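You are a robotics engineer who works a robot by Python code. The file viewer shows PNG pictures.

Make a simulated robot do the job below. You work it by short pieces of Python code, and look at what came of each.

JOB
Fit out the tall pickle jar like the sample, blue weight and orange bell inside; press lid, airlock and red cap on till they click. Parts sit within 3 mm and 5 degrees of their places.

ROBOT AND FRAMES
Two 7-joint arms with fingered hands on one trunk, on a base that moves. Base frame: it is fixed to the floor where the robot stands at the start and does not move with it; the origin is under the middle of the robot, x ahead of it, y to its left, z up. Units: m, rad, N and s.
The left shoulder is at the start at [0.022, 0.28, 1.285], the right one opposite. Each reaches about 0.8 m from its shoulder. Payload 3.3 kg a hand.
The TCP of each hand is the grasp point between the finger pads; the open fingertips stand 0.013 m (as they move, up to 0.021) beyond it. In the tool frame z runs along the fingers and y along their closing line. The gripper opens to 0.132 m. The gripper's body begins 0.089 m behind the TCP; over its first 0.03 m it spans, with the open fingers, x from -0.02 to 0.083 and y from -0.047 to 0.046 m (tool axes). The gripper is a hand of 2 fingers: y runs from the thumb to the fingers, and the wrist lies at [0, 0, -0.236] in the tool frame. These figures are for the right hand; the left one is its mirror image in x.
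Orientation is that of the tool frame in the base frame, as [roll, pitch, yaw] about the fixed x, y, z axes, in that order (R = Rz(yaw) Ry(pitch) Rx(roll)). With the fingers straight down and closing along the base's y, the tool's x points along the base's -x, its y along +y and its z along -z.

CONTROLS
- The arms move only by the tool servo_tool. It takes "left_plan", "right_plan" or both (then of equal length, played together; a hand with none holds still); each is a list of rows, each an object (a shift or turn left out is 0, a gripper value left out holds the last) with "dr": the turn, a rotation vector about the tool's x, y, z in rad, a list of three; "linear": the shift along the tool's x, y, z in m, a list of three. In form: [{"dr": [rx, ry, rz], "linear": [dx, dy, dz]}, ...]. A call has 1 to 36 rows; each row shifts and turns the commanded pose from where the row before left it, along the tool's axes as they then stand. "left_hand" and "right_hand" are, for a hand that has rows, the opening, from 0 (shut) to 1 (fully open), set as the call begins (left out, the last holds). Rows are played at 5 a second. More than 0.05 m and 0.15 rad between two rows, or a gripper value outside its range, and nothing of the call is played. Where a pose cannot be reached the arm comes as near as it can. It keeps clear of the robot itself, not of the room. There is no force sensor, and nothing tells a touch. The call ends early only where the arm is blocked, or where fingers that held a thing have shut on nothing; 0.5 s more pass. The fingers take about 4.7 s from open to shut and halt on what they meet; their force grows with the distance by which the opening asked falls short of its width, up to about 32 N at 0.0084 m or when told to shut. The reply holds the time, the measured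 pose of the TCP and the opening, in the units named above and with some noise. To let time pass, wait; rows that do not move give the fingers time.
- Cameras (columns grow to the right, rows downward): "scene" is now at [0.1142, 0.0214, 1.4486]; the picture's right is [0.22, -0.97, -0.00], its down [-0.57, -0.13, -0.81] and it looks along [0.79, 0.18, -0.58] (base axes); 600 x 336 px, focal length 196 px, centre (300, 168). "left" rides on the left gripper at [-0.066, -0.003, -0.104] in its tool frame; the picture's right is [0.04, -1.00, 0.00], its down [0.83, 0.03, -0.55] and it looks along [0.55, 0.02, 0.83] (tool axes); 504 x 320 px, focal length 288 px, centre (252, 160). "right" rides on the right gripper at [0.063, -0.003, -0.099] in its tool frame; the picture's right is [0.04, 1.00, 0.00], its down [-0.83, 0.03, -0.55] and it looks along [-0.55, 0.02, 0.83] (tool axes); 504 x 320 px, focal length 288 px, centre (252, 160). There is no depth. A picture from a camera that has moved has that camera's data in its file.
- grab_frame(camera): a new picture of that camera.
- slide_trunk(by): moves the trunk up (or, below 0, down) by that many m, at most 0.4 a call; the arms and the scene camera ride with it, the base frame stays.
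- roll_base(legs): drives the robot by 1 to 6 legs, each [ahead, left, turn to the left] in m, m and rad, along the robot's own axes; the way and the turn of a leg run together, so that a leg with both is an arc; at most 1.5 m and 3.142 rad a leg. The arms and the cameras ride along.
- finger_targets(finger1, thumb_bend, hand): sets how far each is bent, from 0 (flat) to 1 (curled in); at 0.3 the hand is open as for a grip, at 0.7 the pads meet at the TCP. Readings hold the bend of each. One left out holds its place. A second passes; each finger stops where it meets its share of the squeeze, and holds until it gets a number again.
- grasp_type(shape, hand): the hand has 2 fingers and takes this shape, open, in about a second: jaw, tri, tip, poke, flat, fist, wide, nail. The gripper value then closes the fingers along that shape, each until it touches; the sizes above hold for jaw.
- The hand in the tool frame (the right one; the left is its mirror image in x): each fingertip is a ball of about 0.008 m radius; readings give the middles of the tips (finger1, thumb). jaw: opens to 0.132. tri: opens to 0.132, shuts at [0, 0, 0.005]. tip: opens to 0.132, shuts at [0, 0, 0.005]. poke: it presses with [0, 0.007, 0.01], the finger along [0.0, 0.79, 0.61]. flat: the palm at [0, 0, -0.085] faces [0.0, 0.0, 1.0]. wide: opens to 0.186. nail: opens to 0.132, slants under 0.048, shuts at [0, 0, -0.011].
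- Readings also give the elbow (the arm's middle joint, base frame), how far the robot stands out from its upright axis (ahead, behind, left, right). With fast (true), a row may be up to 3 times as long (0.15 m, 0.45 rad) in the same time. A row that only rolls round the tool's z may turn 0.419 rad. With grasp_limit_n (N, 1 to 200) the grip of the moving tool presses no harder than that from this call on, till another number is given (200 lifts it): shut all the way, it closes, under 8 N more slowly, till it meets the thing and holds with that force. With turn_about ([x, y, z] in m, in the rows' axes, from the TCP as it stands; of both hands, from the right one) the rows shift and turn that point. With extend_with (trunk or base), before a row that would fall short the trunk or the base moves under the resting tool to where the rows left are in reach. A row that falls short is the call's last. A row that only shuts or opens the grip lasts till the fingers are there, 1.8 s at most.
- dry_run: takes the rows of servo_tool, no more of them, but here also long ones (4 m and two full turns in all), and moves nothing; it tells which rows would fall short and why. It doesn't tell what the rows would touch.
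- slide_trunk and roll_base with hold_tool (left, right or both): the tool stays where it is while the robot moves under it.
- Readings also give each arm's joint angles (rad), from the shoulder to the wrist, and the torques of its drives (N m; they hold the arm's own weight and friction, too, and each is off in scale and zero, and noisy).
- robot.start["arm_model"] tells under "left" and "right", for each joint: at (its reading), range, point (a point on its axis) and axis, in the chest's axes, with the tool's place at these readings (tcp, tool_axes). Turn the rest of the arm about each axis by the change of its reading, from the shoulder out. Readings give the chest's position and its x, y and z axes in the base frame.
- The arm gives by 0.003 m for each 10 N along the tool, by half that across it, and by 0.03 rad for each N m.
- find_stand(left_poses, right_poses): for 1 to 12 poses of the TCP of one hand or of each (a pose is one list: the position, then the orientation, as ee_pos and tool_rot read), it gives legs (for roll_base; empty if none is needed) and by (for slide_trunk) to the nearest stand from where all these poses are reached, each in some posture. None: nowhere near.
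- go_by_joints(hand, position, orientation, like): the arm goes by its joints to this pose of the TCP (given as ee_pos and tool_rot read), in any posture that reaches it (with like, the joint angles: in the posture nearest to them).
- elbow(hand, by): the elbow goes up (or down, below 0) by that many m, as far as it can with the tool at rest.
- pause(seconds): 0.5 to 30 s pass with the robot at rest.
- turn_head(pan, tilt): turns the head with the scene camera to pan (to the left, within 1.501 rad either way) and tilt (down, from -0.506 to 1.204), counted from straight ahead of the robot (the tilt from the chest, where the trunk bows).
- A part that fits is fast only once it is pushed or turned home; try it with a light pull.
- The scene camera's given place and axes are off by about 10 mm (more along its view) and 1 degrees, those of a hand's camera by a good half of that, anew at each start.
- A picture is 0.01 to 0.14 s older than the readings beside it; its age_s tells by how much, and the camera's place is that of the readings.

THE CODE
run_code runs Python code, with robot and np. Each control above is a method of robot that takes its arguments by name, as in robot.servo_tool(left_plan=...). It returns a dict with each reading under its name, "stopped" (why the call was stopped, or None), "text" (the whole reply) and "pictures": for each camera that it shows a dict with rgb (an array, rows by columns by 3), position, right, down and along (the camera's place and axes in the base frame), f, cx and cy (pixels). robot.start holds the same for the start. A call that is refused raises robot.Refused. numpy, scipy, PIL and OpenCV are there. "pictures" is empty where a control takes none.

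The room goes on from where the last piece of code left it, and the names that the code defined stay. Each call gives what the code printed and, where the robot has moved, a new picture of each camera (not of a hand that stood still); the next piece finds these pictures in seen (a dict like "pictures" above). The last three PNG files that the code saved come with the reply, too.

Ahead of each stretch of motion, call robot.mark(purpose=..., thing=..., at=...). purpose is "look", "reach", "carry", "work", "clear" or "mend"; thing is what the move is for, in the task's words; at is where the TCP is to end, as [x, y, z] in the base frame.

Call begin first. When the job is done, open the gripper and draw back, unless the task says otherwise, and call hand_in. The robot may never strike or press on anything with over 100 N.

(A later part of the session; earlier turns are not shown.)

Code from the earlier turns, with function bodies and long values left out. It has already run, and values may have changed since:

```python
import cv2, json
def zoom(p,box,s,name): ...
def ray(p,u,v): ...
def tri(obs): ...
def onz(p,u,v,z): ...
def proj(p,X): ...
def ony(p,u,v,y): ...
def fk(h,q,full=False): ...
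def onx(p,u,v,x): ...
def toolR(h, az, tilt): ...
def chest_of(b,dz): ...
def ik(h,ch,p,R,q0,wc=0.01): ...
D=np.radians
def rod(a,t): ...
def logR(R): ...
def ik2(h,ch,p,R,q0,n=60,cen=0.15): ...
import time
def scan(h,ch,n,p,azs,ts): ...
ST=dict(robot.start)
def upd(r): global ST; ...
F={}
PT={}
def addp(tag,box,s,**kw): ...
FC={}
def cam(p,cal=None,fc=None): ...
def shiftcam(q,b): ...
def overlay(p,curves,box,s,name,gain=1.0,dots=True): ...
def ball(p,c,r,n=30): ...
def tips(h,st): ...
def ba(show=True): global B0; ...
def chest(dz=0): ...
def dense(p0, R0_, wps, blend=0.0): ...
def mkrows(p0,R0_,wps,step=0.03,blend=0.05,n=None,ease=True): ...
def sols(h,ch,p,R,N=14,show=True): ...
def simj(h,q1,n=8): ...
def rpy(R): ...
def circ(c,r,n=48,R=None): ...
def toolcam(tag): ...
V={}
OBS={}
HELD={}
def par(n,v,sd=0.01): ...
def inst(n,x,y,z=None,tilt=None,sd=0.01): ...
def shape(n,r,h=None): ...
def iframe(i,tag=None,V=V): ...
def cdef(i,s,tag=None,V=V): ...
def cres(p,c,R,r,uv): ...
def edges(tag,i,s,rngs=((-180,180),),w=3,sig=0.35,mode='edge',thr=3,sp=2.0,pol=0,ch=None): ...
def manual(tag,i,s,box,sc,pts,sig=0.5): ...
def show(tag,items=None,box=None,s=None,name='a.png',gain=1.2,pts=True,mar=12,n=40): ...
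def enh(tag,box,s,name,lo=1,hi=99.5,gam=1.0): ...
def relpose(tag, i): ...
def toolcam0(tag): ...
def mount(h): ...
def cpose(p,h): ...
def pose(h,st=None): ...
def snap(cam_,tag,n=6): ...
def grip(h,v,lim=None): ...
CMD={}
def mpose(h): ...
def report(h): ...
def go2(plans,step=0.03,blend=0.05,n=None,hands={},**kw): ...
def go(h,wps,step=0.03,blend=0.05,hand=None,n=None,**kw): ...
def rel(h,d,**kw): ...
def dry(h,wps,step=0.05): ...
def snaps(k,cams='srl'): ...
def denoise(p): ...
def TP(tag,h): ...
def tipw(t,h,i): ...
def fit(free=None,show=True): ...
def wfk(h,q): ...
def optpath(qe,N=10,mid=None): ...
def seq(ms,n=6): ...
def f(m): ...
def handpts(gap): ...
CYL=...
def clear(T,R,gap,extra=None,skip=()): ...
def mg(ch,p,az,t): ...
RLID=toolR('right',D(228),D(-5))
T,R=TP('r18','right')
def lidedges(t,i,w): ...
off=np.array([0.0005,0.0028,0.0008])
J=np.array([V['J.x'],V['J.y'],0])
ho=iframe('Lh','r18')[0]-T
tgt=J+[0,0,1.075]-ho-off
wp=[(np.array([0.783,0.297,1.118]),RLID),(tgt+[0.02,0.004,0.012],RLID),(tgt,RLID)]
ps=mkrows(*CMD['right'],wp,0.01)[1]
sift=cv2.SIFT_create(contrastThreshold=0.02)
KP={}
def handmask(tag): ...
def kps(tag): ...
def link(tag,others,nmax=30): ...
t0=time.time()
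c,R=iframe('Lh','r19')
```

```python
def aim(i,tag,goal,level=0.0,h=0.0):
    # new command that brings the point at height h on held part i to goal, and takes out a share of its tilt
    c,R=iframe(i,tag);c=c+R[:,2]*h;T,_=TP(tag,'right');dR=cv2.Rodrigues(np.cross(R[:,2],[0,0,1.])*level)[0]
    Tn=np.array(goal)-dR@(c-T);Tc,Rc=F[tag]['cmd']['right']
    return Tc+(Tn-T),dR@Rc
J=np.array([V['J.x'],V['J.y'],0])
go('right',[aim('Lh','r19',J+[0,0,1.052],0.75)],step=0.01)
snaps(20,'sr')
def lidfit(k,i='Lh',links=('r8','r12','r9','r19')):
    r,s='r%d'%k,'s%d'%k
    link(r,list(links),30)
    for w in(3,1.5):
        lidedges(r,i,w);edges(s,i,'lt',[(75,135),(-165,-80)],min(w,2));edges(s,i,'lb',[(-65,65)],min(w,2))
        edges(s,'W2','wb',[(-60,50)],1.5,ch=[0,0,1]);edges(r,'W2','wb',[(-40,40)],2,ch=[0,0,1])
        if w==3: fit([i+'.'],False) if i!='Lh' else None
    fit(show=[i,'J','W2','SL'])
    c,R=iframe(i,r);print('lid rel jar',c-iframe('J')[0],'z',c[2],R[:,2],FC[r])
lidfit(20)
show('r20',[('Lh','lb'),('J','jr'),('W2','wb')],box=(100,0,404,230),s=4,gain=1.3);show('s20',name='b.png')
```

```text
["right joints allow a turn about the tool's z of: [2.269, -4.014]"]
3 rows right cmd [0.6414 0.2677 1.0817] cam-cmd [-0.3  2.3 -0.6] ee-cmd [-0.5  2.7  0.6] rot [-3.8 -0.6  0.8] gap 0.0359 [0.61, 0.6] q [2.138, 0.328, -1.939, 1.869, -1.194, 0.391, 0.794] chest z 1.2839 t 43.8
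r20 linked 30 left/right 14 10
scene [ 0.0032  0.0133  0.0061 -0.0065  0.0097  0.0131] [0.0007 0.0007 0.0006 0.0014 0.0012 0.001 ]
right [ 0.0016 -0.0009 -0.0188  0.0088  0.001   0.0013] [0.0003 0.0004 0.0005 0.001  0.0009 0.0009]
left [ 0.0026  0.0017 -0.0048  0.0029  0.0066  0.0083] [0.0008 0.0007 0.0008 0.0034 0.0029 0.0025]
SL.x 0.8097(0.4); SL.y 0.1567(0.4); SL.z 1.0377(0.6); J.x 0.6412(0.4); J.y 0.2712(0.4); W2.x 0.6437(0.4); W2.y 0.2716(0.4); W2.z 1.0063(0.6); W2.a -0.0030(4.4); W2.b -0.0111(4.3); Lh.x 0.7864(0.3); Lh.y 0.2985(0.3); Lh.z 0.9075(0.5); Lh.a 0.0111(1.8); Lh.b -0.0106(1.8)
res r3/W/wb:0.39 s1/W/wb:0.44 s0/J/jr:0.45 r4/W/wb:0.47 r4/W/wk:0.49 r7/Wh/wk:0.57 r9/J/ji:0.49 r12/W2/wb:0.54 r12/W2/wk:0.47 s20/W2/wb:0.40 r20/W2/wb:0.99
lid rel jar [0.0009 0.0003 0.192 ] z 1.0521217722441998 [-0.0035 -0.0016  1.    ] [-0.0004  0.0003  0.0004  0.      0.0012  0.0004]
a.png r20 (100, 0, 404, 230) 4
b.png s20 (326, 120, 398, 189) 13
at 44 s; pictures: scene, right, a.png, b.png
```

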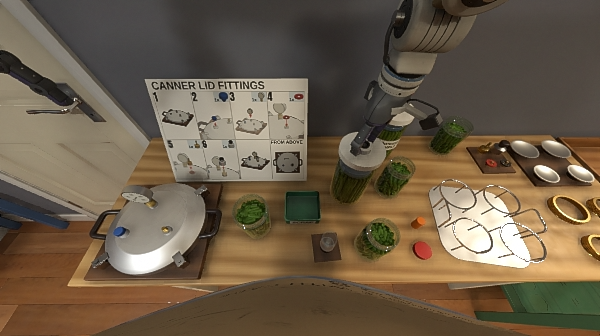

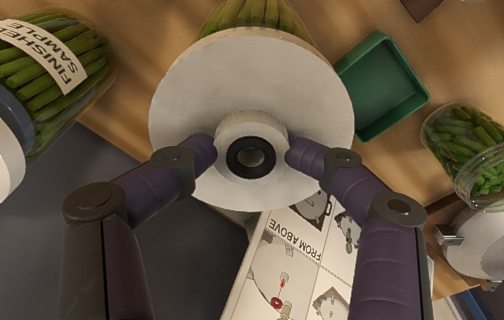

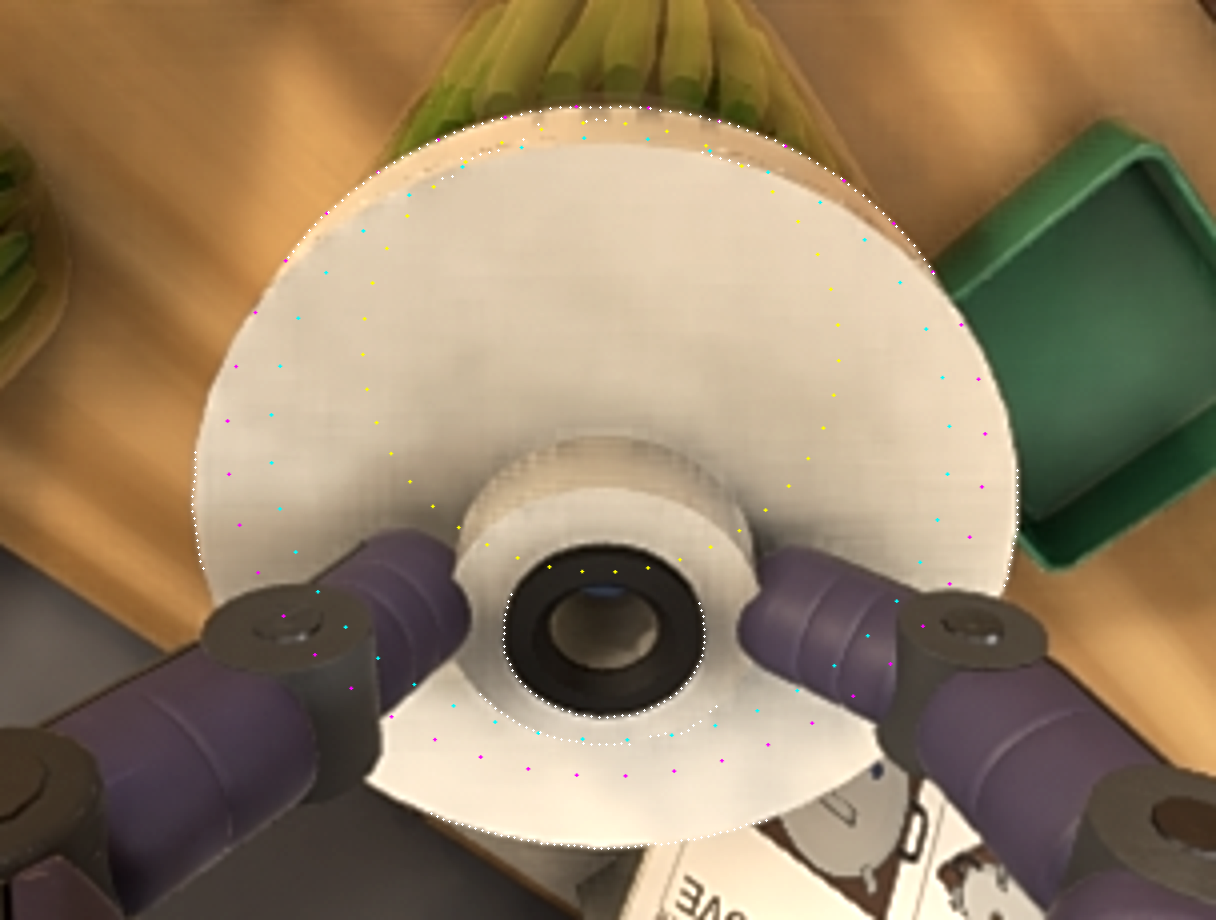

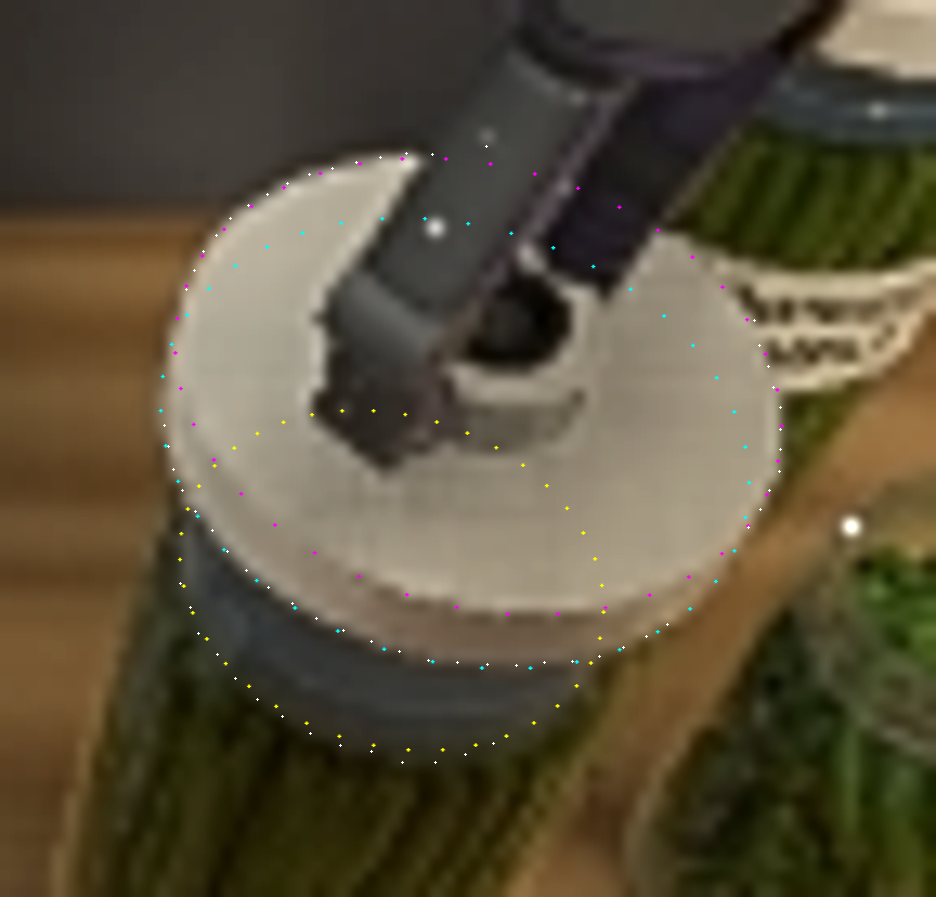

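```python
OBS.pop(('r20','W2','wb'));OBS.pop(('s20','W2','wb'))
fit(show=['Lh','J','W2','SL'])
c,R=iframe('Lh','r20');print('lid rel jar',c-iframe('J')[0],'z',c[2],R[:,2])
J=np.array([V['J.x'],V['J.y'],0]);tq0=np.array(ST['right_joint torques']);print(tq0)
a=aim('Lh','r20',J+[0,0,1.050]);b=aim('Lh','r20',J+[0,0,1.0377])
go('right',[a,b],step=0.004)
print(ST['right_joint torques'],ST['right_fingertips'])
snaps(21,'sr')
def lidfit(k,links=('r8','r12','r9','r19','r20'),ref='Lh'):
    r,s,i='r%d'%k,'s%d'%k,'L%d'%k
    link(r,list(links),30);c,R=iframe(ref,r);inst(i,*c,0.05)
    for w in(6,3,1.5):
        lidedges(r,i,w);fit([i+'.'],False)
    edges(s,i,'lt',[(75,120),(-165,-80)],2);edges(s,i,'lb',[(-65,65)],2)
    fit(show=[i,'J','SL'])
    c,R=iframe(i,r);print('lid rel jar',c-iframe('J')[0],'z',c[2],R[:,2],'slip',c-iframe(ref,r)[0],'tcp-cmd',TP(r,'right')[0]-F[r]['cmd']['right'][0])
print('free tcp-cmd',TP('r20','right')[0]-F['r20']['cmd']['right'][0])
lidfit(21)
show('s21',name='b.png')
```

```text
scene [ 0.0034  0.0133  0.0059 -0.0067  0.0094  0.0133] [0.0007 0.0007 0.0006 0.0014 0.0012 0.001 ]
right [ 0.0016 -0.001  -0.0186  0.0085  0.0007  0.0017] [0.0003 0.0004 0.0005 0.001  0.0009 0.0009]
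left [ 0.0026  0.0016 -0.0049  0.0026  0.0067  0.008 ] [0.0008 0.0007 0.0008 0.0034 0.0029 0.0025]
SL.x 0.8096(0.4); SL.y 0.1566(0.4); SL.z 1.0377(0.6); J.x 0.6414(0.4); J.y 0.2711(0.4); W2.x 0.6435(0.4); W2.y 0.2709(0.4); W2.z 1.0070(0.6); W2.a 0.0010(4.4); W2.b -0.0046(4.3); Lh.x 0.7866(0.3); Lh.y 0.2986(0.3); Lh.z 0.9072(0.5); Lh.a 0.0117(1.8); Lh.b -0.0113(1.8)
res r3/W/wb:0.39 s1/W/wb:0.42 s0/J/jr:0.44 r4/W/wb:0.47 r4/W/wk:0.48 r7/Wh/wk:0.56 r9/J/ji:0.50 r12/W2/wk:0.44
lid rel jar [0.0008 0.0007 0.1915] z 1.0517085696342574 [-0.0049 -0.0014  1.    ]
[12.6   1.2   5.17 -2.27  0.17 -0.14  0.04]
["right joints allow a turn about the tool's z of: [2.269, -4.014]"]
5 rows right cmd [0.6406 0.267  1.0677] cam-cmd [0.2 3.4 0.1] ee-cmd [-0.3  2.6 -0.2] rot [-1.2 -1.3  1.8] gap 0.0359 [0.61, 0.6] q [2.105, 0.332, -1.948, 1.88, -1.18, 0.353, 0.799] chest z 1.2839 t 45.1
[12.32, 0.68, 4.8, -1.99, -0.09, -0.14, 0.04] [[-0.0001, 0.0229, 0.0039], [0.0001, -0.0236, 0.0045]]
free tcp-cmd [ 0.0001  0.0029 -0.0002]
r21 linked 30 left/right 13 12
scene [ 0.0034  0.0133  0.0059 -0.0068  0.0094  0.0133] [0.0007 0.0007 0.0006 0.0014 0.0012 0.001 ]
right [ 0.0016 -0.0009 -0.0186  0.0086  0.0006  0.0015] [0.0003 0.0004 0.0005 0.001  0.0009 0.0009]
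left [ 0.0026  0.0016 -0.0049  0.0026  0.0067  0.0081] [0.0008 0.0007 0.0008 0.0034 0.0029 0.0025]
SL.x 0.8096(0.4); SL.y 0.1566(0.4); SL.z 1.0377(0.6); J.x 0.6413(0.4); J.y 0.2712(0.4); L21.x 0.6416(0.4); L21.y 0.2713(0.4); L21.z 1.0380(0.6); L21.a 0.0049(2.7); L21.b -0.0066(2.6)
res r3/W/wb:0.39 s1/W/wb:0.43 s0/J/jr:0.43 r4/W/wb:0.47 r4/W/wk:0.48 r7/Wh/wk:0.57 r9/J/ji:0.49 r12/W2/wk:0.46
lid rel jar [0.0002 0.0001 0.1778] z 1.0379755161176483 [-0.0066 -0.0049  1.    ] slip [ 0.      0.0001 -0.    ] tcp-cmd [0.0002 0.003  0.0001]
b.png s21 (325, 124, 396, 186) 14
at 45 s; pictures: scene, right, b.png
```

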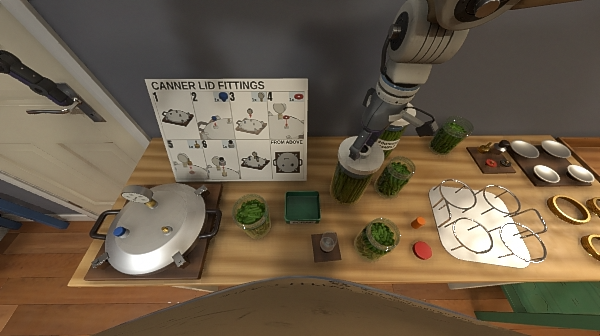

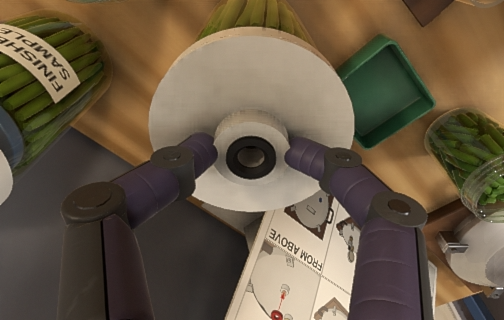

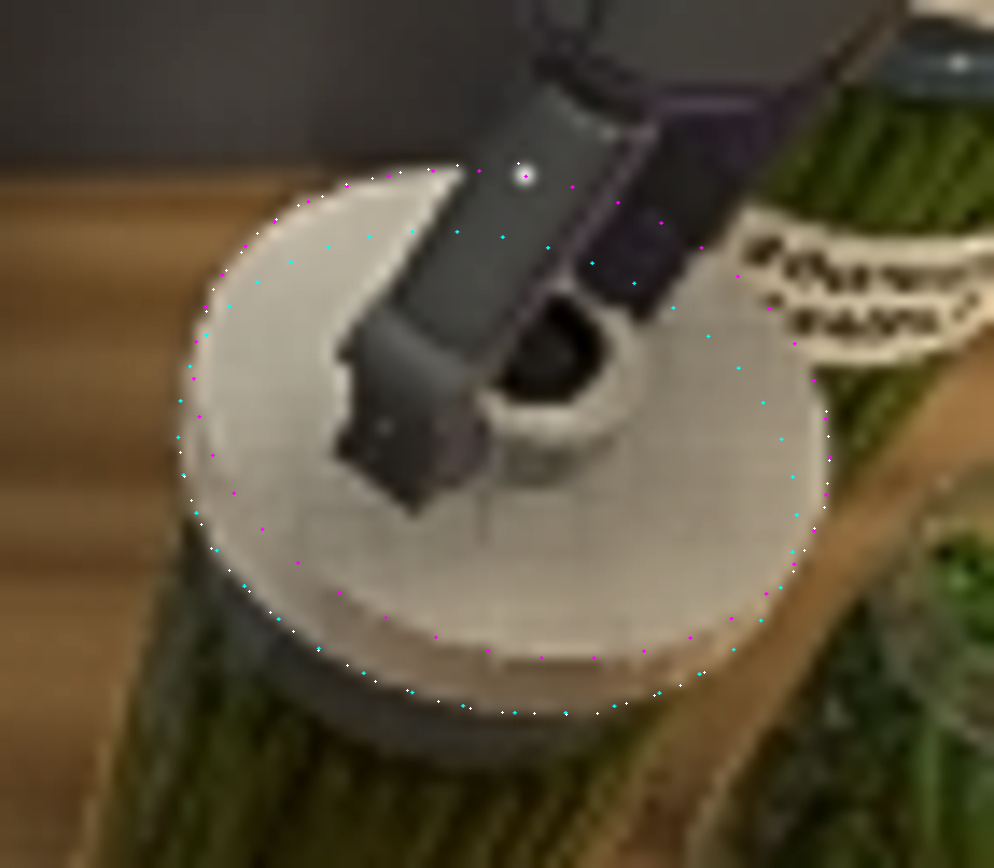

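```python
def force(tq0):
    q=ST['right_joint angles'];T,R,pts,ax=fk('right',q,True);cR=chest()[1]
    Jv=cR@np.cross(ax,T-pts).T;dt=np.array(ST['right_joint torques'])-tq0;w=1/np.array([.4,.4,.2,.2,.07,.07,.07])
    Fv=np.linalg.lstsq(Jv.T*w[:,None],dt*w,rcond=None)[0];print('force by hand ~',np.round(Fv,1),'dtau',dt);return Fv
force(tq0)
robot.mark(purpose='work',thing='lid',at=(CMD['right'][0]+[0,0.003,-0.003]).tolist())
NEU=CMD['right']
rel('right',[0,0,-0.010],step=0.003)
force(tq0);print(ST['right_fingertips'])
snaps(22,'sr');lidfit(22)
```

```text
force by hand ~ [-0.  -0.8 -0.9] dtau [-0.28 -0.52 -0.37  0.28 -0.26  0.    0.  ]
["right joints allow a turn about the tool's z of: [2.269, -4.014]"]
5 rows right cmd [0.6406 0.267  1.0577] cam-cmd [0.6 3.  8.7] ee-cmd [0.9 3.4 8.8] rot [-3.7 -5.4  1.6] gap 0.0364 [0.61, 0.59] q [2.098, 0.328, -1.95, 1.876, -1.18, 0.342, 0.798] chest z 1.2842 t 46.2
force by hand ~ [  2.1   2.  -23.8] dtau [-7.8  -2.3  -4.78  1.45  0.22 -0.09 -0.07]
[[-0.0002, 0.0228, 0.0027], [-0.0001, -0.0248, 0.0031]]
r22 linked 30 left/right 15 12
scene [ 0.0035  0.0132  0.0061 -0.007   0.0094  0.0133] [0.0007 0.0007 0.0006 0.0014 0.0012 0.001 ]
right [ 0.0016 -0.001  -0.0186  0.0085  0.0006  0.0016] [0.0003 0.0004 0.0005 0.001  0.0009 0.0009]
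left [ 0.0026  0.0016 -0.0049  0.0026  0.0068  0.008 ] [0.0008 0.0007 0.0008 0.0034 0.0029 0.0025]
SL.x 0.8096(0.4); SL.y 0.1566(0.4); SL.z 1.0378(0.6); J.x 0.6413(0.4); J.y 0.2712(0.4); L22.x 0.6416(0.4); L22.y 0.2717(0.4); L22.z 1.0368(0.6); L22.a 0.0007(2.7); L22.b -0.0019(2.6)
res r3/W/wb:0.39 s1/W/wb:0.43 s0/J/jr:0.44 r4/W/wb:0.47 r4/W/wk:0.48 r7/Wh/wk:0.57 r9/J/ji:0.47 r12/W2/wk:0.47
lid rel jar [0.0002 0.0005 0.1767] z 1.0368044424923897 [-0.0019 -0.0007  1.    ] slip [-0.0002 -0.      0.0004] tcp-cmd [0.0003 0.0035 0.0085]
at 46 s; pictures: scene
```

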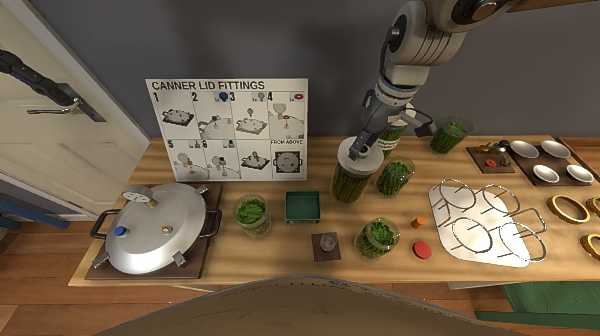

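```python
go('right',[(NEU[0]+[0,0,0.0013],NEU[1])],step=0.004)
force(tq0);print(ST['right_fingertips'])
snaps(23,'sr');lidfit(23)
```

```text
["right joints allow a turn about the tool's z of: [2.269, -4.014]"]
3 rows right cmd [0.6406 0.267  1.069 ] cam-cmd [ 0.1  2.6 -3.2] ee-cmd [ 0.9  3.1 -2. ] rot [-3.7  1.   2. ] gap 0.0359 [0.61, 0.59] q [2.101, 0.33, -1.946, 1.876, -1.183, 0.351, 0.798] chest z 1.2839 t 47.0
force by hand ~ [-0.1 -2.1  4.1] dtau [ 1.6   0.21  0.12 -0.3  -0.57 -0.01 -0.03]
[[-0.0002, 0.0235, 0.0042], [0.0002, -0.0229, 0.0027]]
r23 linked 30 left/right 11 14
scene [ 0.0036  0.0131  0.0061 -0.0072  0.0093  0.0134] [0.0007 0.0007 0.0006 0.0014 0.0011 0.001 ]
right [ 0.0016 -0.0009 -0.0186  0.0085  0.0006  0.0016] [0.0003 0.0004 0.0005 0.001  0.0009 0.0009]
left [ 0.0025  0.0016 -0.0049  0.0025  0.007   0.008 ] [0.0008 0.0007 0.0008 0.0034 0.0029 0.0025]
SL.x 0.8095(0.4); SL.y 0.1565(0.4); SL.z 1.0378(0.5); J.x 0.6413(0.4); J.y 0.2711(0.4); L23.x 0.6415(0.4); L23.y 0.2717(0.4); L23.z 1.0368(0.5); L23.a 0.0008(2.6); L23.b -0.0024(2.6)
res r3/W/wb:0.39 s1/W/wb:0.43 s0/J/jr:0.44 r4/W/wb:0.47 r4/W/wk:0.48 r7/Wh/wk:0.57 r9/J/ji:0.46 r12/W2/wk:0.47 r1/L/go:0.35
lid rel jar [0.0002 0.0006 0.1766] z 1.0367803427477997 [-0.0024 -0.0008  1.    ] slip [-0.0003  0.0001  0.0001] tcp-cmd [ 0.0005  0.0033 -0.0025]
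at 47 s; pictures: scene
```

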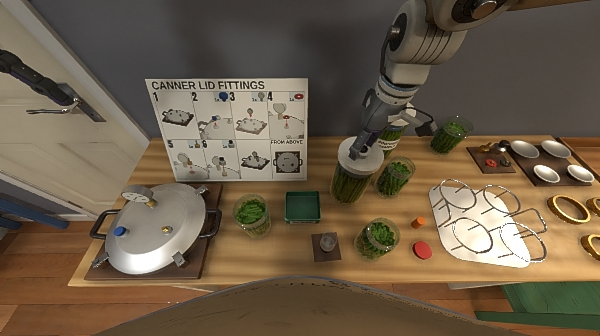

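```python
inst('A',0.473,0.331,0.89);shape('ab',0.0185);shape('at',0.0185,0.055)
manual('l1','A','at',(280,0),6,[(1143,620),(1120,675),(1060,702),(1010,685),(1000,650),(1030,600),(1090,575),(1130,590)],0.6)
manual('l1','A','ab',(280,0),6,[(891,585),(905,545),(940,517),(980,506),(1015,515),(900,615)],0.6)
manual('r13','A','at',(0,60),3,[(1207,160),(1250,188),(1220,181),(1295,176),(1320,140)],0.6)
fit(['A.','ab.','at.'])
show('s23',[('A','ab'),('A','at')],name='a.png',gain=1.6);show('r13',[('A','ab'),('A','at')],name='b.png');show('s13',[('A','ab'),('A','at')],name='c.png',gain=1.6)
```

```text
A.x 0.4729(0.3); A.y 0.3303(0.4); A.z 0.8896(1.4); ab.r 0.0181(0.6); at.r 0.0177(0.3); at.h 0.0520(1.4)
res l1/A/at:0.42 l1/A/ab:0.13 r13/A/at:1.00
a.png s23 (308, 218, 350, 263) 14
b.png r13 (379, 52, 451, 134) 12
c.png s13 (242, 222, 284, 267) 14
at 47 s; pictures: a.png, b.png, c.png
```

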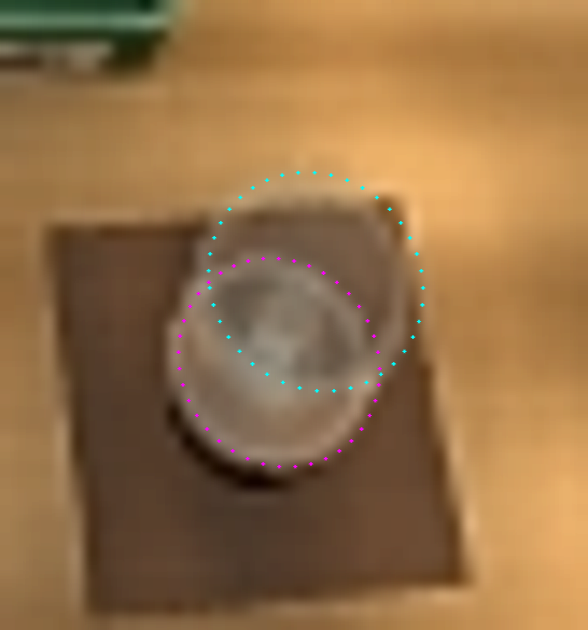

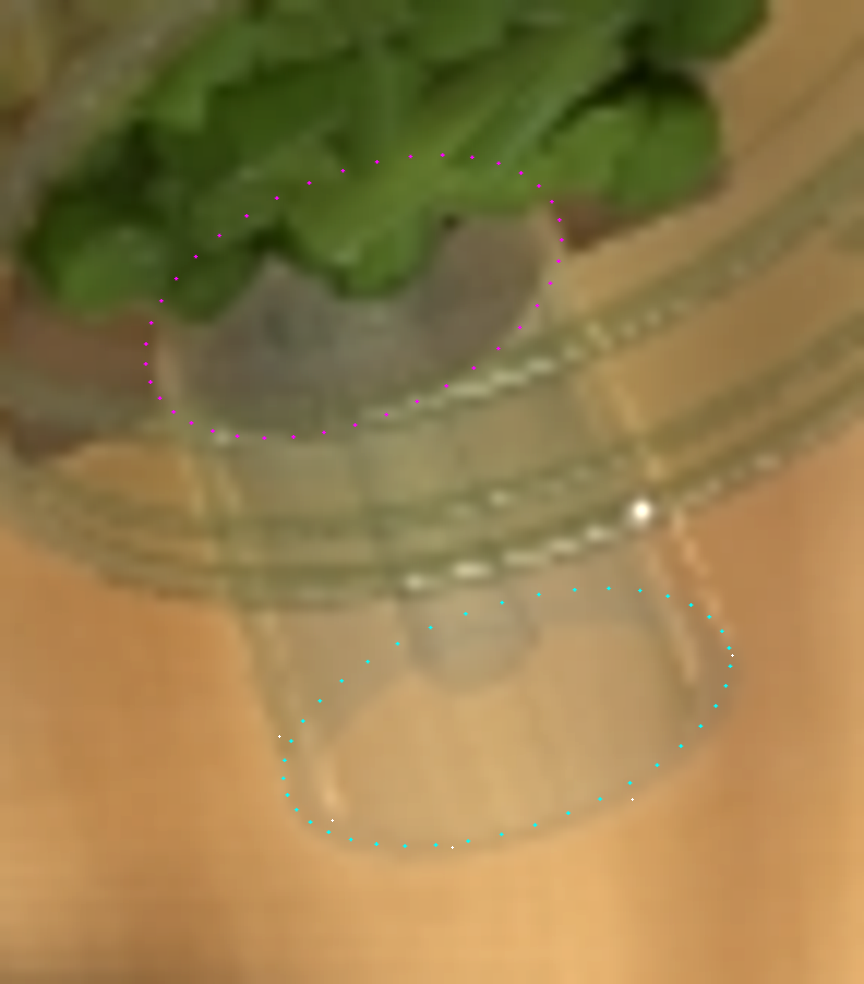

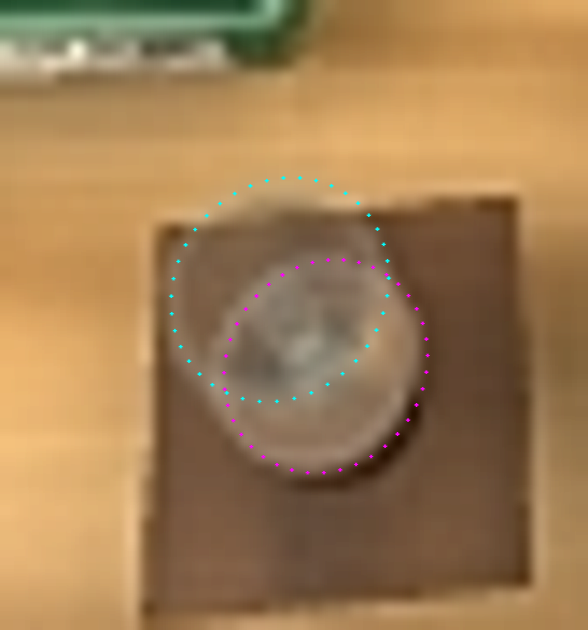

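```python
A=np.array([V['A.x'],V['A.y'],0]);T=CMD['right'][0]
for az,t in((60,0),(60,5),(75,5)):
    RA=toolR('right',D(180+az),D(-t));print(az,t,clear(A+[0,0,.921],RA,0.055))
    dry('right',[(T+[0,0,.03],RLID),(A+[0,0,1.0],RA),(A+[0,0,.921],RA),(A+[0,0,.99],RA),(J+[-.05,.02,1.16],RA),(J+[0,0,1.16],RA),(J+[0,0,1.09],RA)],0.04)
RB=toolR('right',D(240),D(-5))
dry('right',[(T+[0,0,.08],RB),(np.array([.552,.081,1.0]),RB),(np.array([.552,.081,.89]),RB)],0.04)
dry('right',[(T+[0,0,.08],RB),(np.array([.5,.09,1.0]),RB),(np.array([.482,.082,.873]),RB)],0.04)
```

```text
60 0 {'j1': 0.031}
18 every row is in reach
right fingertips at the last pose, as now bent (base frame): [[0.621, 0.286, 1.086], [0.662, 0.263, 1.087]]
60 5 {'j1': 0.024}
18 every row is in reach
right fingertips at the last pose, as now bent (base frame): [[0.621, 0.287, 1.086], [0.662, 0.263, 1.087]]
75 5 {'j1': 0.018}
18 every row is in reach
right fingertips at the last pose, as now bent (base frame): [[0.619, 0.281, 1.086], [0.664, 0.269, 1.087]]
12 every row is in reach
right fingertips at the last pose, as now bent (base frame): [[0.532, 0.096, 0.886], [0.573, 0.072, 0.888]]
12 right hand would fall short: row 8, 9, 10 (row 8: joint 3, 4 at its end (1 is at the shoulder); short by 0.038 m and 0.0 rad; another posture of the arm reaches the last pose; with extend_with the robot looks for a place from which the rows are in reach)
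right fingertips at the last pose, as now bent (base frame): [[0.462, 0.097, 0.87], [0.503, 0.073, 0.871]]
at 47 s; pictures: scene
```

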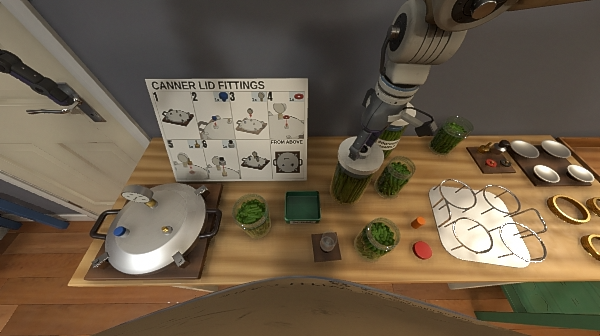

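```python
RA=toolR('right',D(230),D(-5))
robot.mark(purpose='clear',thing='lid',at=(J+[0,0,1.11]).tolist())
rel('right',[0,0,-0.0015],n=1,hand=0.44)
T=CMD['right'][0]
robot.mark(purpose='reach',thing='airlock',at=(A+[0,0,0.921]).tolist())
wp=[(T+[0,0,.045],RLID),(A+[0.02,-0.003,1.09]-off,RA),(A+[0,0,0.985]-off,RA)]
CYL['J']=(0.6415,0.2715,.052,1.053);CYL['boss']=(0.6415,0.2715,.019,1.068)
print([clear(T_,R_,0.058) for T_,R_ in mkrows(*CMD['right'],wp,0.03,0.03)[1]])
go('right',wp,step=0.03,blend=0.03)
snaps(24,'sr')
show('r24',[('A','ab'),('A','at')],box=(130,0,380,200),s=5,gain=1.5)
enh('r24',(190,30,320,160),9,'b.png')
```

```text
["right joints allow a turn about the tool's z of: [2.269, -4.014]"]
1 rows right cmd [0.6406 0.267  1.0675] cam-cmd [-0.2  2.2 -0.2] ee-cmd [ 0.5  2.7 -0.9] rot [-1.8 -1.1  2.1] gap 0.0418 [0.59, 0.57] q [2.101, 0.333, -1.944, 1.88, -1.183, 0.349, 0.798] chest z 1.2842 t 47.7
[{'J': 0.012, 'boss': 0.009}, {'J': 0.032, 'boss': 0.022}, {'boss': 0.029}, {'boss': 0.025}, {'J': 0.036, 'boss': 0.027}, {'J': 0.034}, {}, {}, {}, {}, {}, {'j1': 0.037}, {'j1': 0.032}]
["right joints allow a turn about the tool's z of: [1.396, -4.538]"]
13 rows right cmd [0.4724 0.3275 0.9842] cam-cmd [1.7 1.5 0.4] ee-cmd [0.1 4.  0.1] rot [-5.7  5.5 -0.6] gap 0.0587 [0.52, 0.52] q [1.93, -0.03, -1.864, 2.337, -1.114, -0.03, 1.55] chest z 1.2841 t 50.8
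a.png r24 (130, 0, 380, 200) 5
at 51 s; pictures: scene, right, a.png, b.png
```

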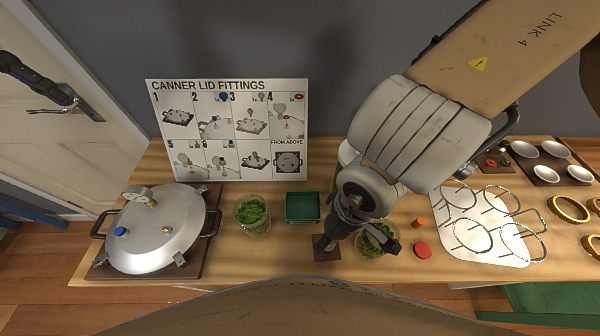

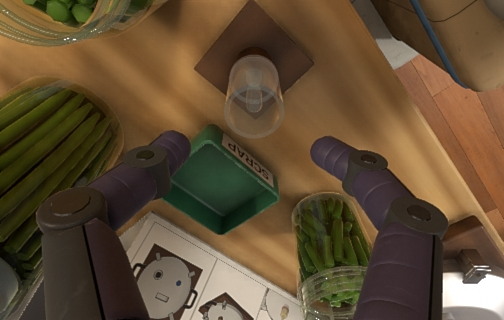

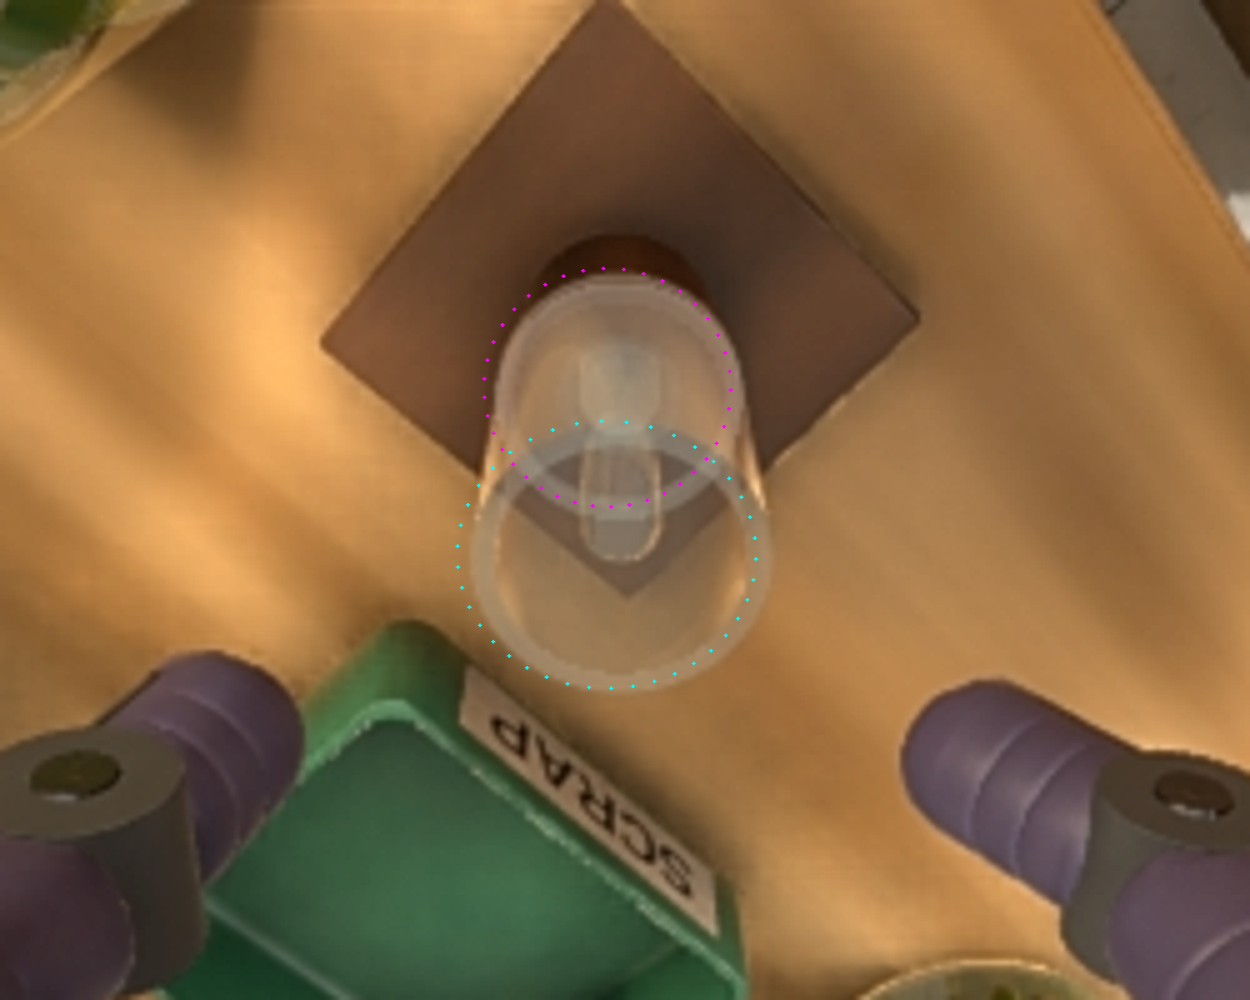

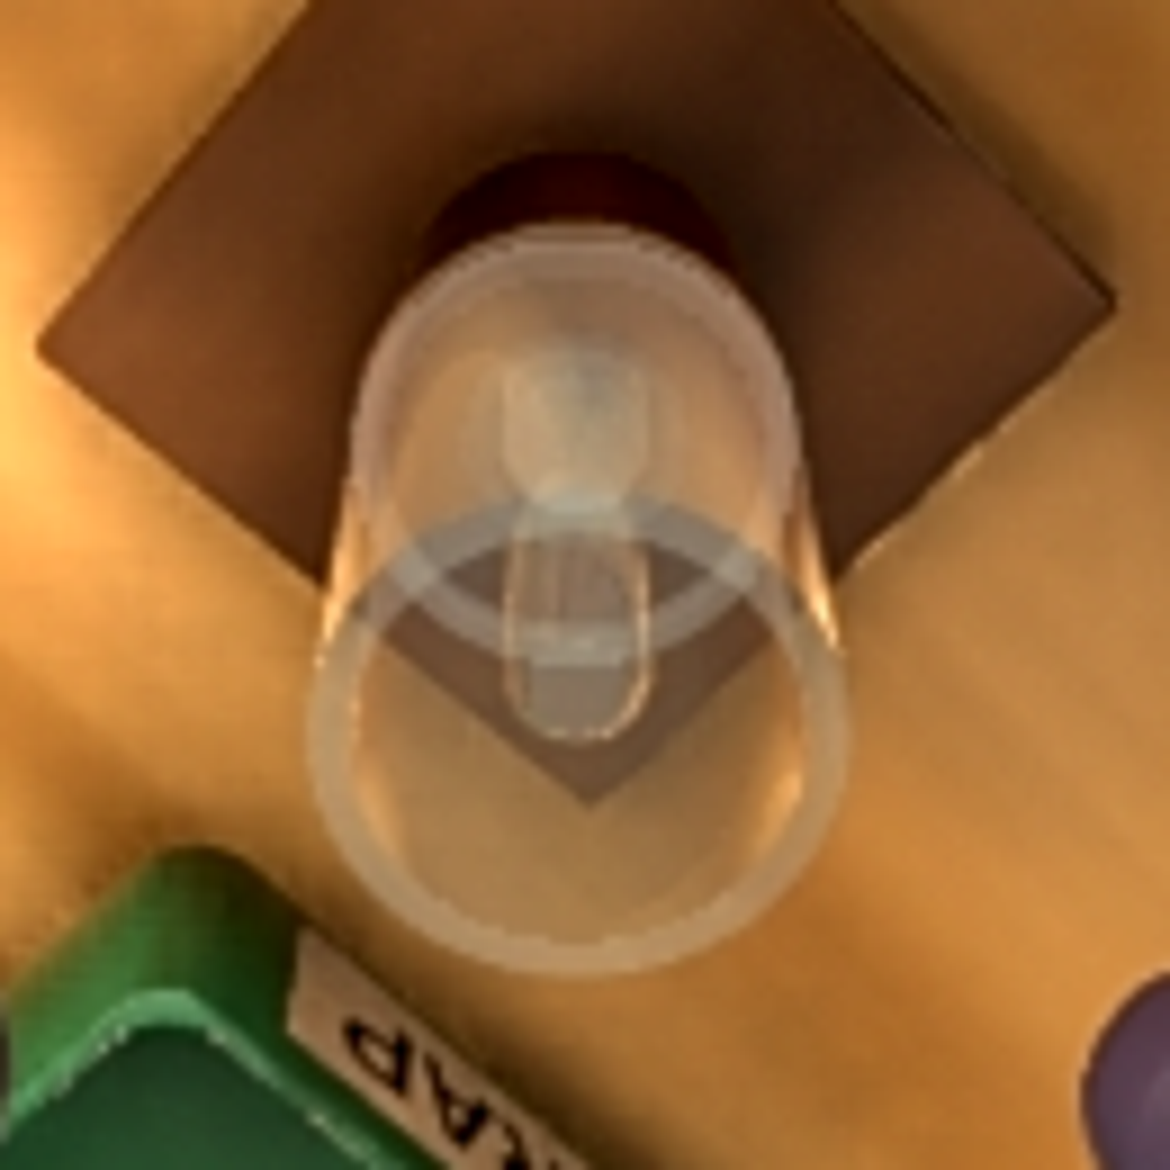

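```python
b=(190,30)
addp('r24',b,9,stFR=(37,349),stNL=(1117,305),stFL=(592,808))
shape('ai',0.015,0.052);shape('au',0.005,0.04)
manual('r24','A','at',b,9,[(306,740),(851,740),(580,978),(380,905),(780,903),(470,955),(690,955),(380,570),(480,510),(700,515),(790,578)],0.4)
manual('r24','A','ai',b,9,[(350,740),(807,740),(580,942),(420,885),(740,883),(420,595),(490,548),(680,553),(760,612)],0.4)
manual('r24','A','ab',b,9,[(580,220),(470,247),(690,250),(395,312),(765,320),(357,400),(797,400)],0.4)
manual('r24','A','au',b,9,[(578,745),(503,675),(654,675),(525,724),(632,724)],0.4)
manual('s23','A','ab',(308,218),14,[(170,350),(200,435),(275,467),(345,440),(210,275)],0.4)
manual('s13','A','ab',(242,222),14,[(422,350),(390,435),(315,473),(245,447),(385,278)],0.4)
manual('r13','A','at',(379,52),12,[(285,790),(330,842),(410,860),(520,848),(640,800),(720,735),(742,670)],0.4)
manual('r13','A','au',(379,52),12,[(410,655),(455,692),(510,675),(540,630)],0.5)
manual('r13','A','ab',(379,52),12,[(152,350),(562,240)],0.5)
OBS[('l1','A','at')]=(OBS[('l1','A','at')][0],1.0);OBS[('l1','A','ab')]=(OBS[('l1','A','ab')][0],1.0)
fit(show=['A','a'])
edges('r24','A','ab',[(-70,70)],1.5,ch=[0,0,1]);edges('r24','A','at',[(80,280),(-55,-20),(20,55)],1.2,ch=[-.5,0,1],thr=1.5);edges('r24','A','ai',[(130,230),(-55,-25),(25,55)],1.2,ch=[0,0,1],thr=1.5)
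fit(show=['A','a'])
show('r24',box=(190,30,320,160),s=8,gain=1.5,name='b.png')
T0,R0t=TP('r24','right');print('off',T0-CMD['right'][0],logR(R0t@RA.T))
c=np.array([V['A.x'],V['A.y'],V['A.z']+0.030]);TG=c-R0t@[0,0,0.0045];print(TG-T0)
go('right',[(CMD['right'][0]+TG-T0,RA)],step=0.018,hand=0.385)
snaps(25,'sr')
p=cam('r25');T,R=TP('r25','right')
overlay(p,[circ(cdef('A',s)[0],V[s+'.r']) for s in('at','ai','ab')]+[ball(p,T+R@c_,0.008) for c_ in ST['right_fingertips']],(150,20,360,240),5,'a.png',1.5)
```

```text
scene [ 0.0034  0.0131  0.006  -0.0073  0.0094  0.0132] [0.0007 0.0007 0.0005 0.0013 0.0011 0.0009]
right [ 0.0016 -0.0009 -0.0186  0.0087  0.0007  0.0013] [0.0003 0.0004 0.0005 0.001  0.0009 0.0008]
left [ 0.0029  0.0019 -0.0049  0.0043  0.0048  0.0086] [0.0007 0.0007 0.0008 0.0029 0.0026 0.0023]
A.x 0.4724(0.4); A.y 0.3317(0.5); A.z 0.8899(1.0); ab.r 0.0181(0.2); at.r 0.0179(0.1); at.h 0.0520(0.7); ai.r 0.0151(0.1); ai.h 0.0518(0.7); au.r 0.0052(0.1); au.h 0.0417(0.8)
res r3/W/wb:0.39 s1/W/wb:0.44 s0/J/jr:0.43 r4/W/wb:0.47 r4/W/wk:0.48 r7/Wh/wk:0.58 r9/J/ji:0.46 r12/W2/wk:0.49 l1/A/at:0.46 r13/A/au:0.37
scene [ 0.0034  0.0131  0.006  -0.0074  0.0094  0.0132] [0.0007 0.0007 0.0005 0.0013 0.0011 0.0009]
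right [ 0.0015 -0.0009 -0.0186  0.0088  0.0007  0.0013] [0.0003 0.0004 0.0005 0.0009 0.0009 0.0008]
left [ 0.0029  0.0019 -0.0049  0.0041  0.0048  0.0086] [0.0007 0.0007 0.0008 0.0029 0.0026 0.0023]
A.x 0.4724(0.4); A.y 0.3317(0.5); A.z 0.8896(1.0); ab.r 0.0179(0.2); at.r 0.0179(0.1); at.h 0.0522(0.6); ai.r 0.0150(0.1); ai.h 0.0521(0.6); au.r 0.0052(0.1); au.h 0.0420(0.7)
res r3/W/wb:0.39 s1/W/wb:0.44 s0/J/jr:0.43 r4/W/wb:0.47 r4/W/wk:0.48 r7/Wh/wk:0.58 r9/J/ji:0.46 r12/W2/wk:0.50 l1/A/at:0.41
b.png r24 (190, 30, 320, 160) 8
off [0.0013 0.0027 0.0009] [-0.0057  0.0054 -0.0007]
[-0.0016  0.0013 -0.061 ]
["right joints allow a turn about the tool's z of: [1.571, -4.363]"]
5 rows right cmd [0.4708 0.3288 0.9232] cam-cmd [1.5 1.8 0.2] ee-cmd [ 0.9  2.2 -0.6] rot [-5.7  3.8 -0.2] gap 0.051 [0.55, 0.55] q [1.766, -0.091, -2.03, 2.243, -1.073, -0.218, 1.477] chest z 1.2841 t 52.2
at 52 s; pictures: scene, right, b.png, a.png
```

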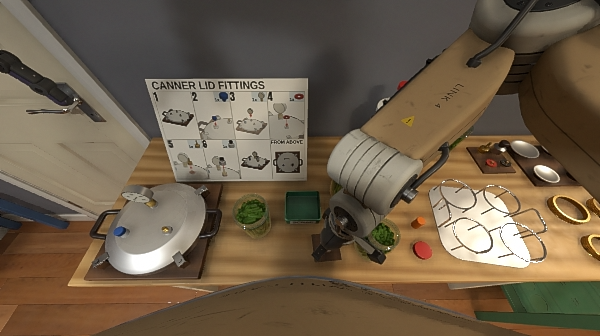

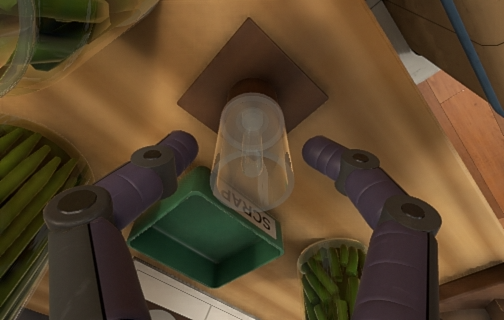

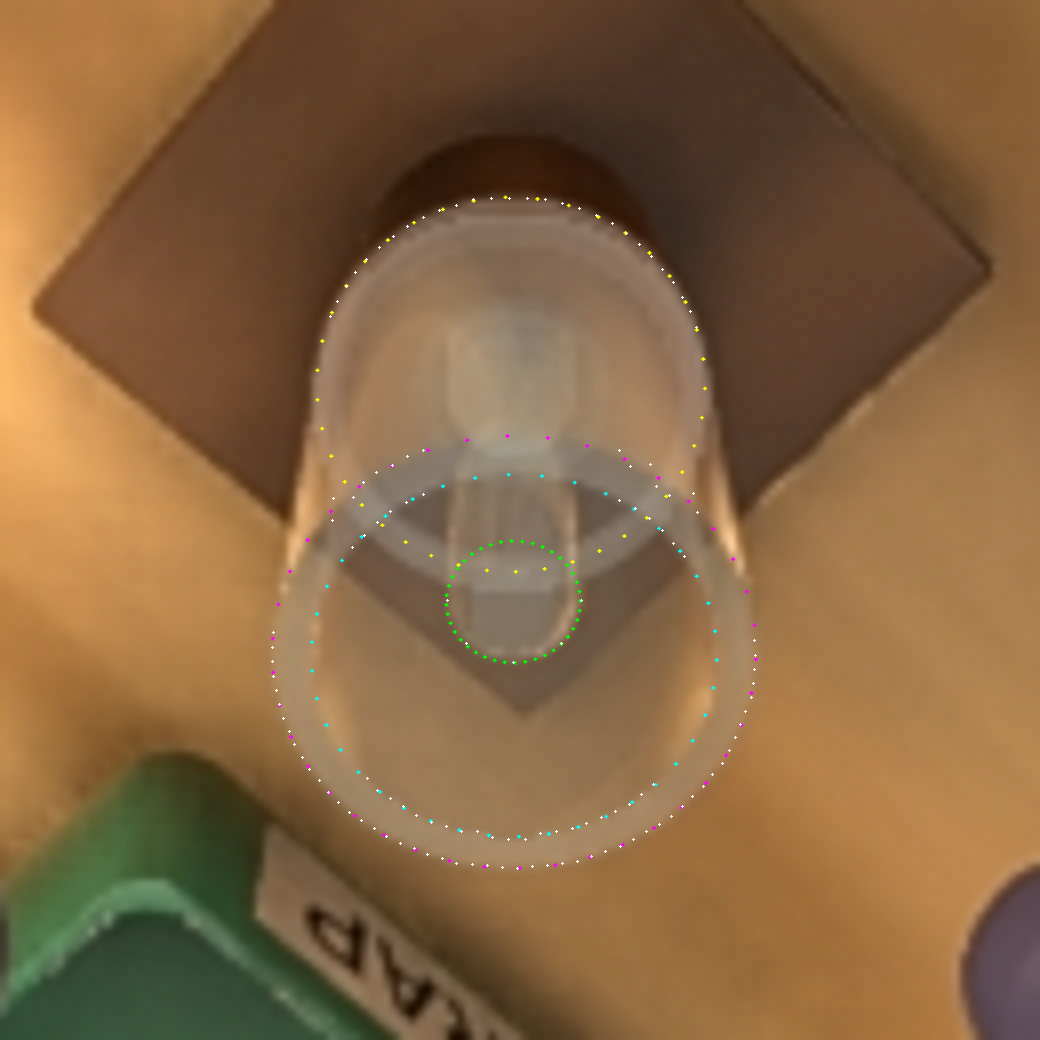

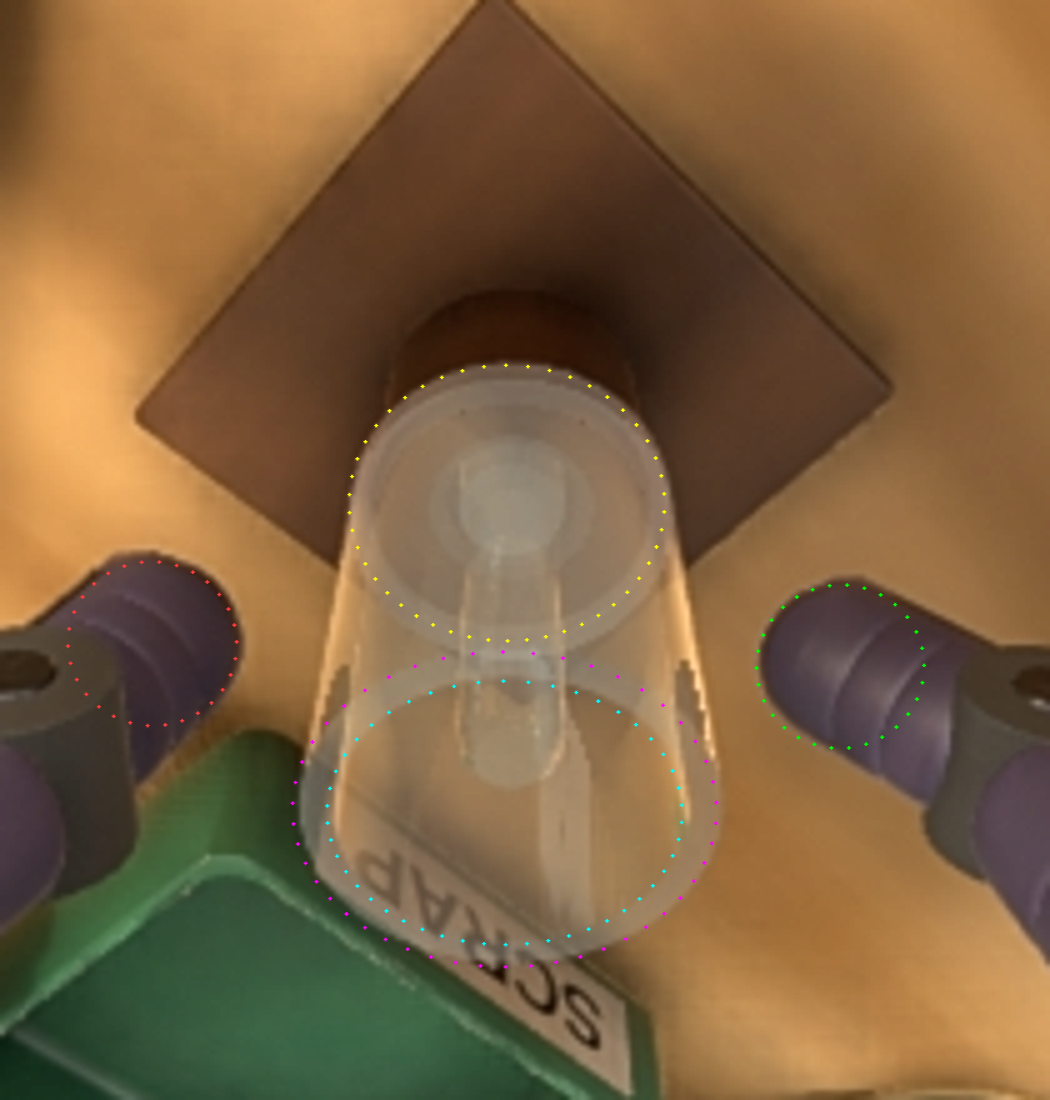

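```python
addp('r25',(150,20),5,stFR=(135,416),stNL=(894,389))
def aedges(t,i,w=2):
    edges(t,i,'ab',[(-75,75)],w,ch=[0,0,1],thr=1.2,pol=-1);edges(t,i,'at',[(85,275)],w,ch=[-.5,0,1],thr=1.0,pol=-1);edges(t,i,'ai',[(-60,-25),(25,60)],min(w,1.5),ch=[-.3,0,1],thr=1.0,pol=1)
aedges('r25','A')
fit(show=['A','a'])
T0,R0t=TP('r25','right');c=np.array([V['A.x'],V['A.y'],V['A.z']+0.030]);e=R0t.T@(c-T0);print('in tool',e)
rel('right',R0t@[e[0],e[1]+0.0003,0],n=1,hand=0.0,grasp_limit_n=22)
if ST['right_finger_gap']>0.036: grip('right',0.0)
snaps(26,'r')
robot.mark(purpose='carry',thing='airlock',at=(J+[0,0,1.102]).tolist())
rel('right',[0,0,0.05],step=0.014)
snaps(27,'sr');print(ST['right_fingertips'])
enh('r26',(190,70,320,230),6,'a.png');enh('r27',(190,70,320,230),6,'b.png')
```

```text
scene [ 0.0034  0.0131  0.0059 -0.0075  0.0093  0.0132] [0.0007 0.0007 0.0005 0.0013 0.0011 0.0009]
right [ 0.0015 -0.0009 -0.0186  0.0088  0.0009  0.0012] [0.0003 0.0004 0.0005 0.0009 0.0008 0.0008]
left [ 0.0029  0.0019 -0.0049  0.0039  0.0045  0.0084] [0.0007 0.0007 0.0008 0.0029 0.0026 0.0023]
A.x 0.4723(0.4); A.y 0.3318(0.4); A.z 0.8893(0.8); ab.r 0.0179(0.1); at.r 0.0179(0.1); at.h 0.0522(0.4); ai.r 0.0151(0.1); ai.h 0.0522(0.4); au.r 0.0052(0.1); au.h 0.0421(0.5)
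res r3/W/wb:0.39 s1/W/wb:0.44 s0/J/jr:0.43 r4/W/wb:0.47 r4/W/wk:0.49 r7/Wh/wk:0.58 r9/J/ji:0.46 r12/W2/wk:0.51 l1/A/at:0.41
in tool [-0.0005  0.0008  0.0039]
["right joints allow a turn about the tool's z of: [1.571, -4.363]"]
1 rows right cmd [0.4703 0.3298 0.9233] cam-cmd [0.8 2.  0.1] ee-cmd [ 1.4  3.  -0.3] rot [-5.5  4.3 -0.6] gap 0.0382 [0.58, 0.59] q [1.766, -0.096, -2.028, 2.239, -1.073, -0.218, 1.48] chest z 1.2841 t 52.9
grip 0.0309 [0.61, 0.61] [[0.0006, 0.0222, 0.0053], [-0.0001, -0.0226, 0.0043]] 53.7
["right joints allow a turn about the tool's z of: [1.396, -4.538]"]
5 rows right cmd [0.4703 0.3298 0.9733] cam-cmd [0.1 3.1 0.5] ee-cmd [-0.6  3.7  0. ] rot [-3.9  3.2 -0.8] gap 0.0309 [0.61, 0.61] q [1.904, -0.056, -1.887, 2.325, -1.108, -0.065, 1.555] chest z 1.2841 t 55.1
[[0.0006, 0.0222, 0.0053], [-0.0001, -0.0226, 0.0043]]
at 55 s; pictures: scene, right, a.png, b.png
```

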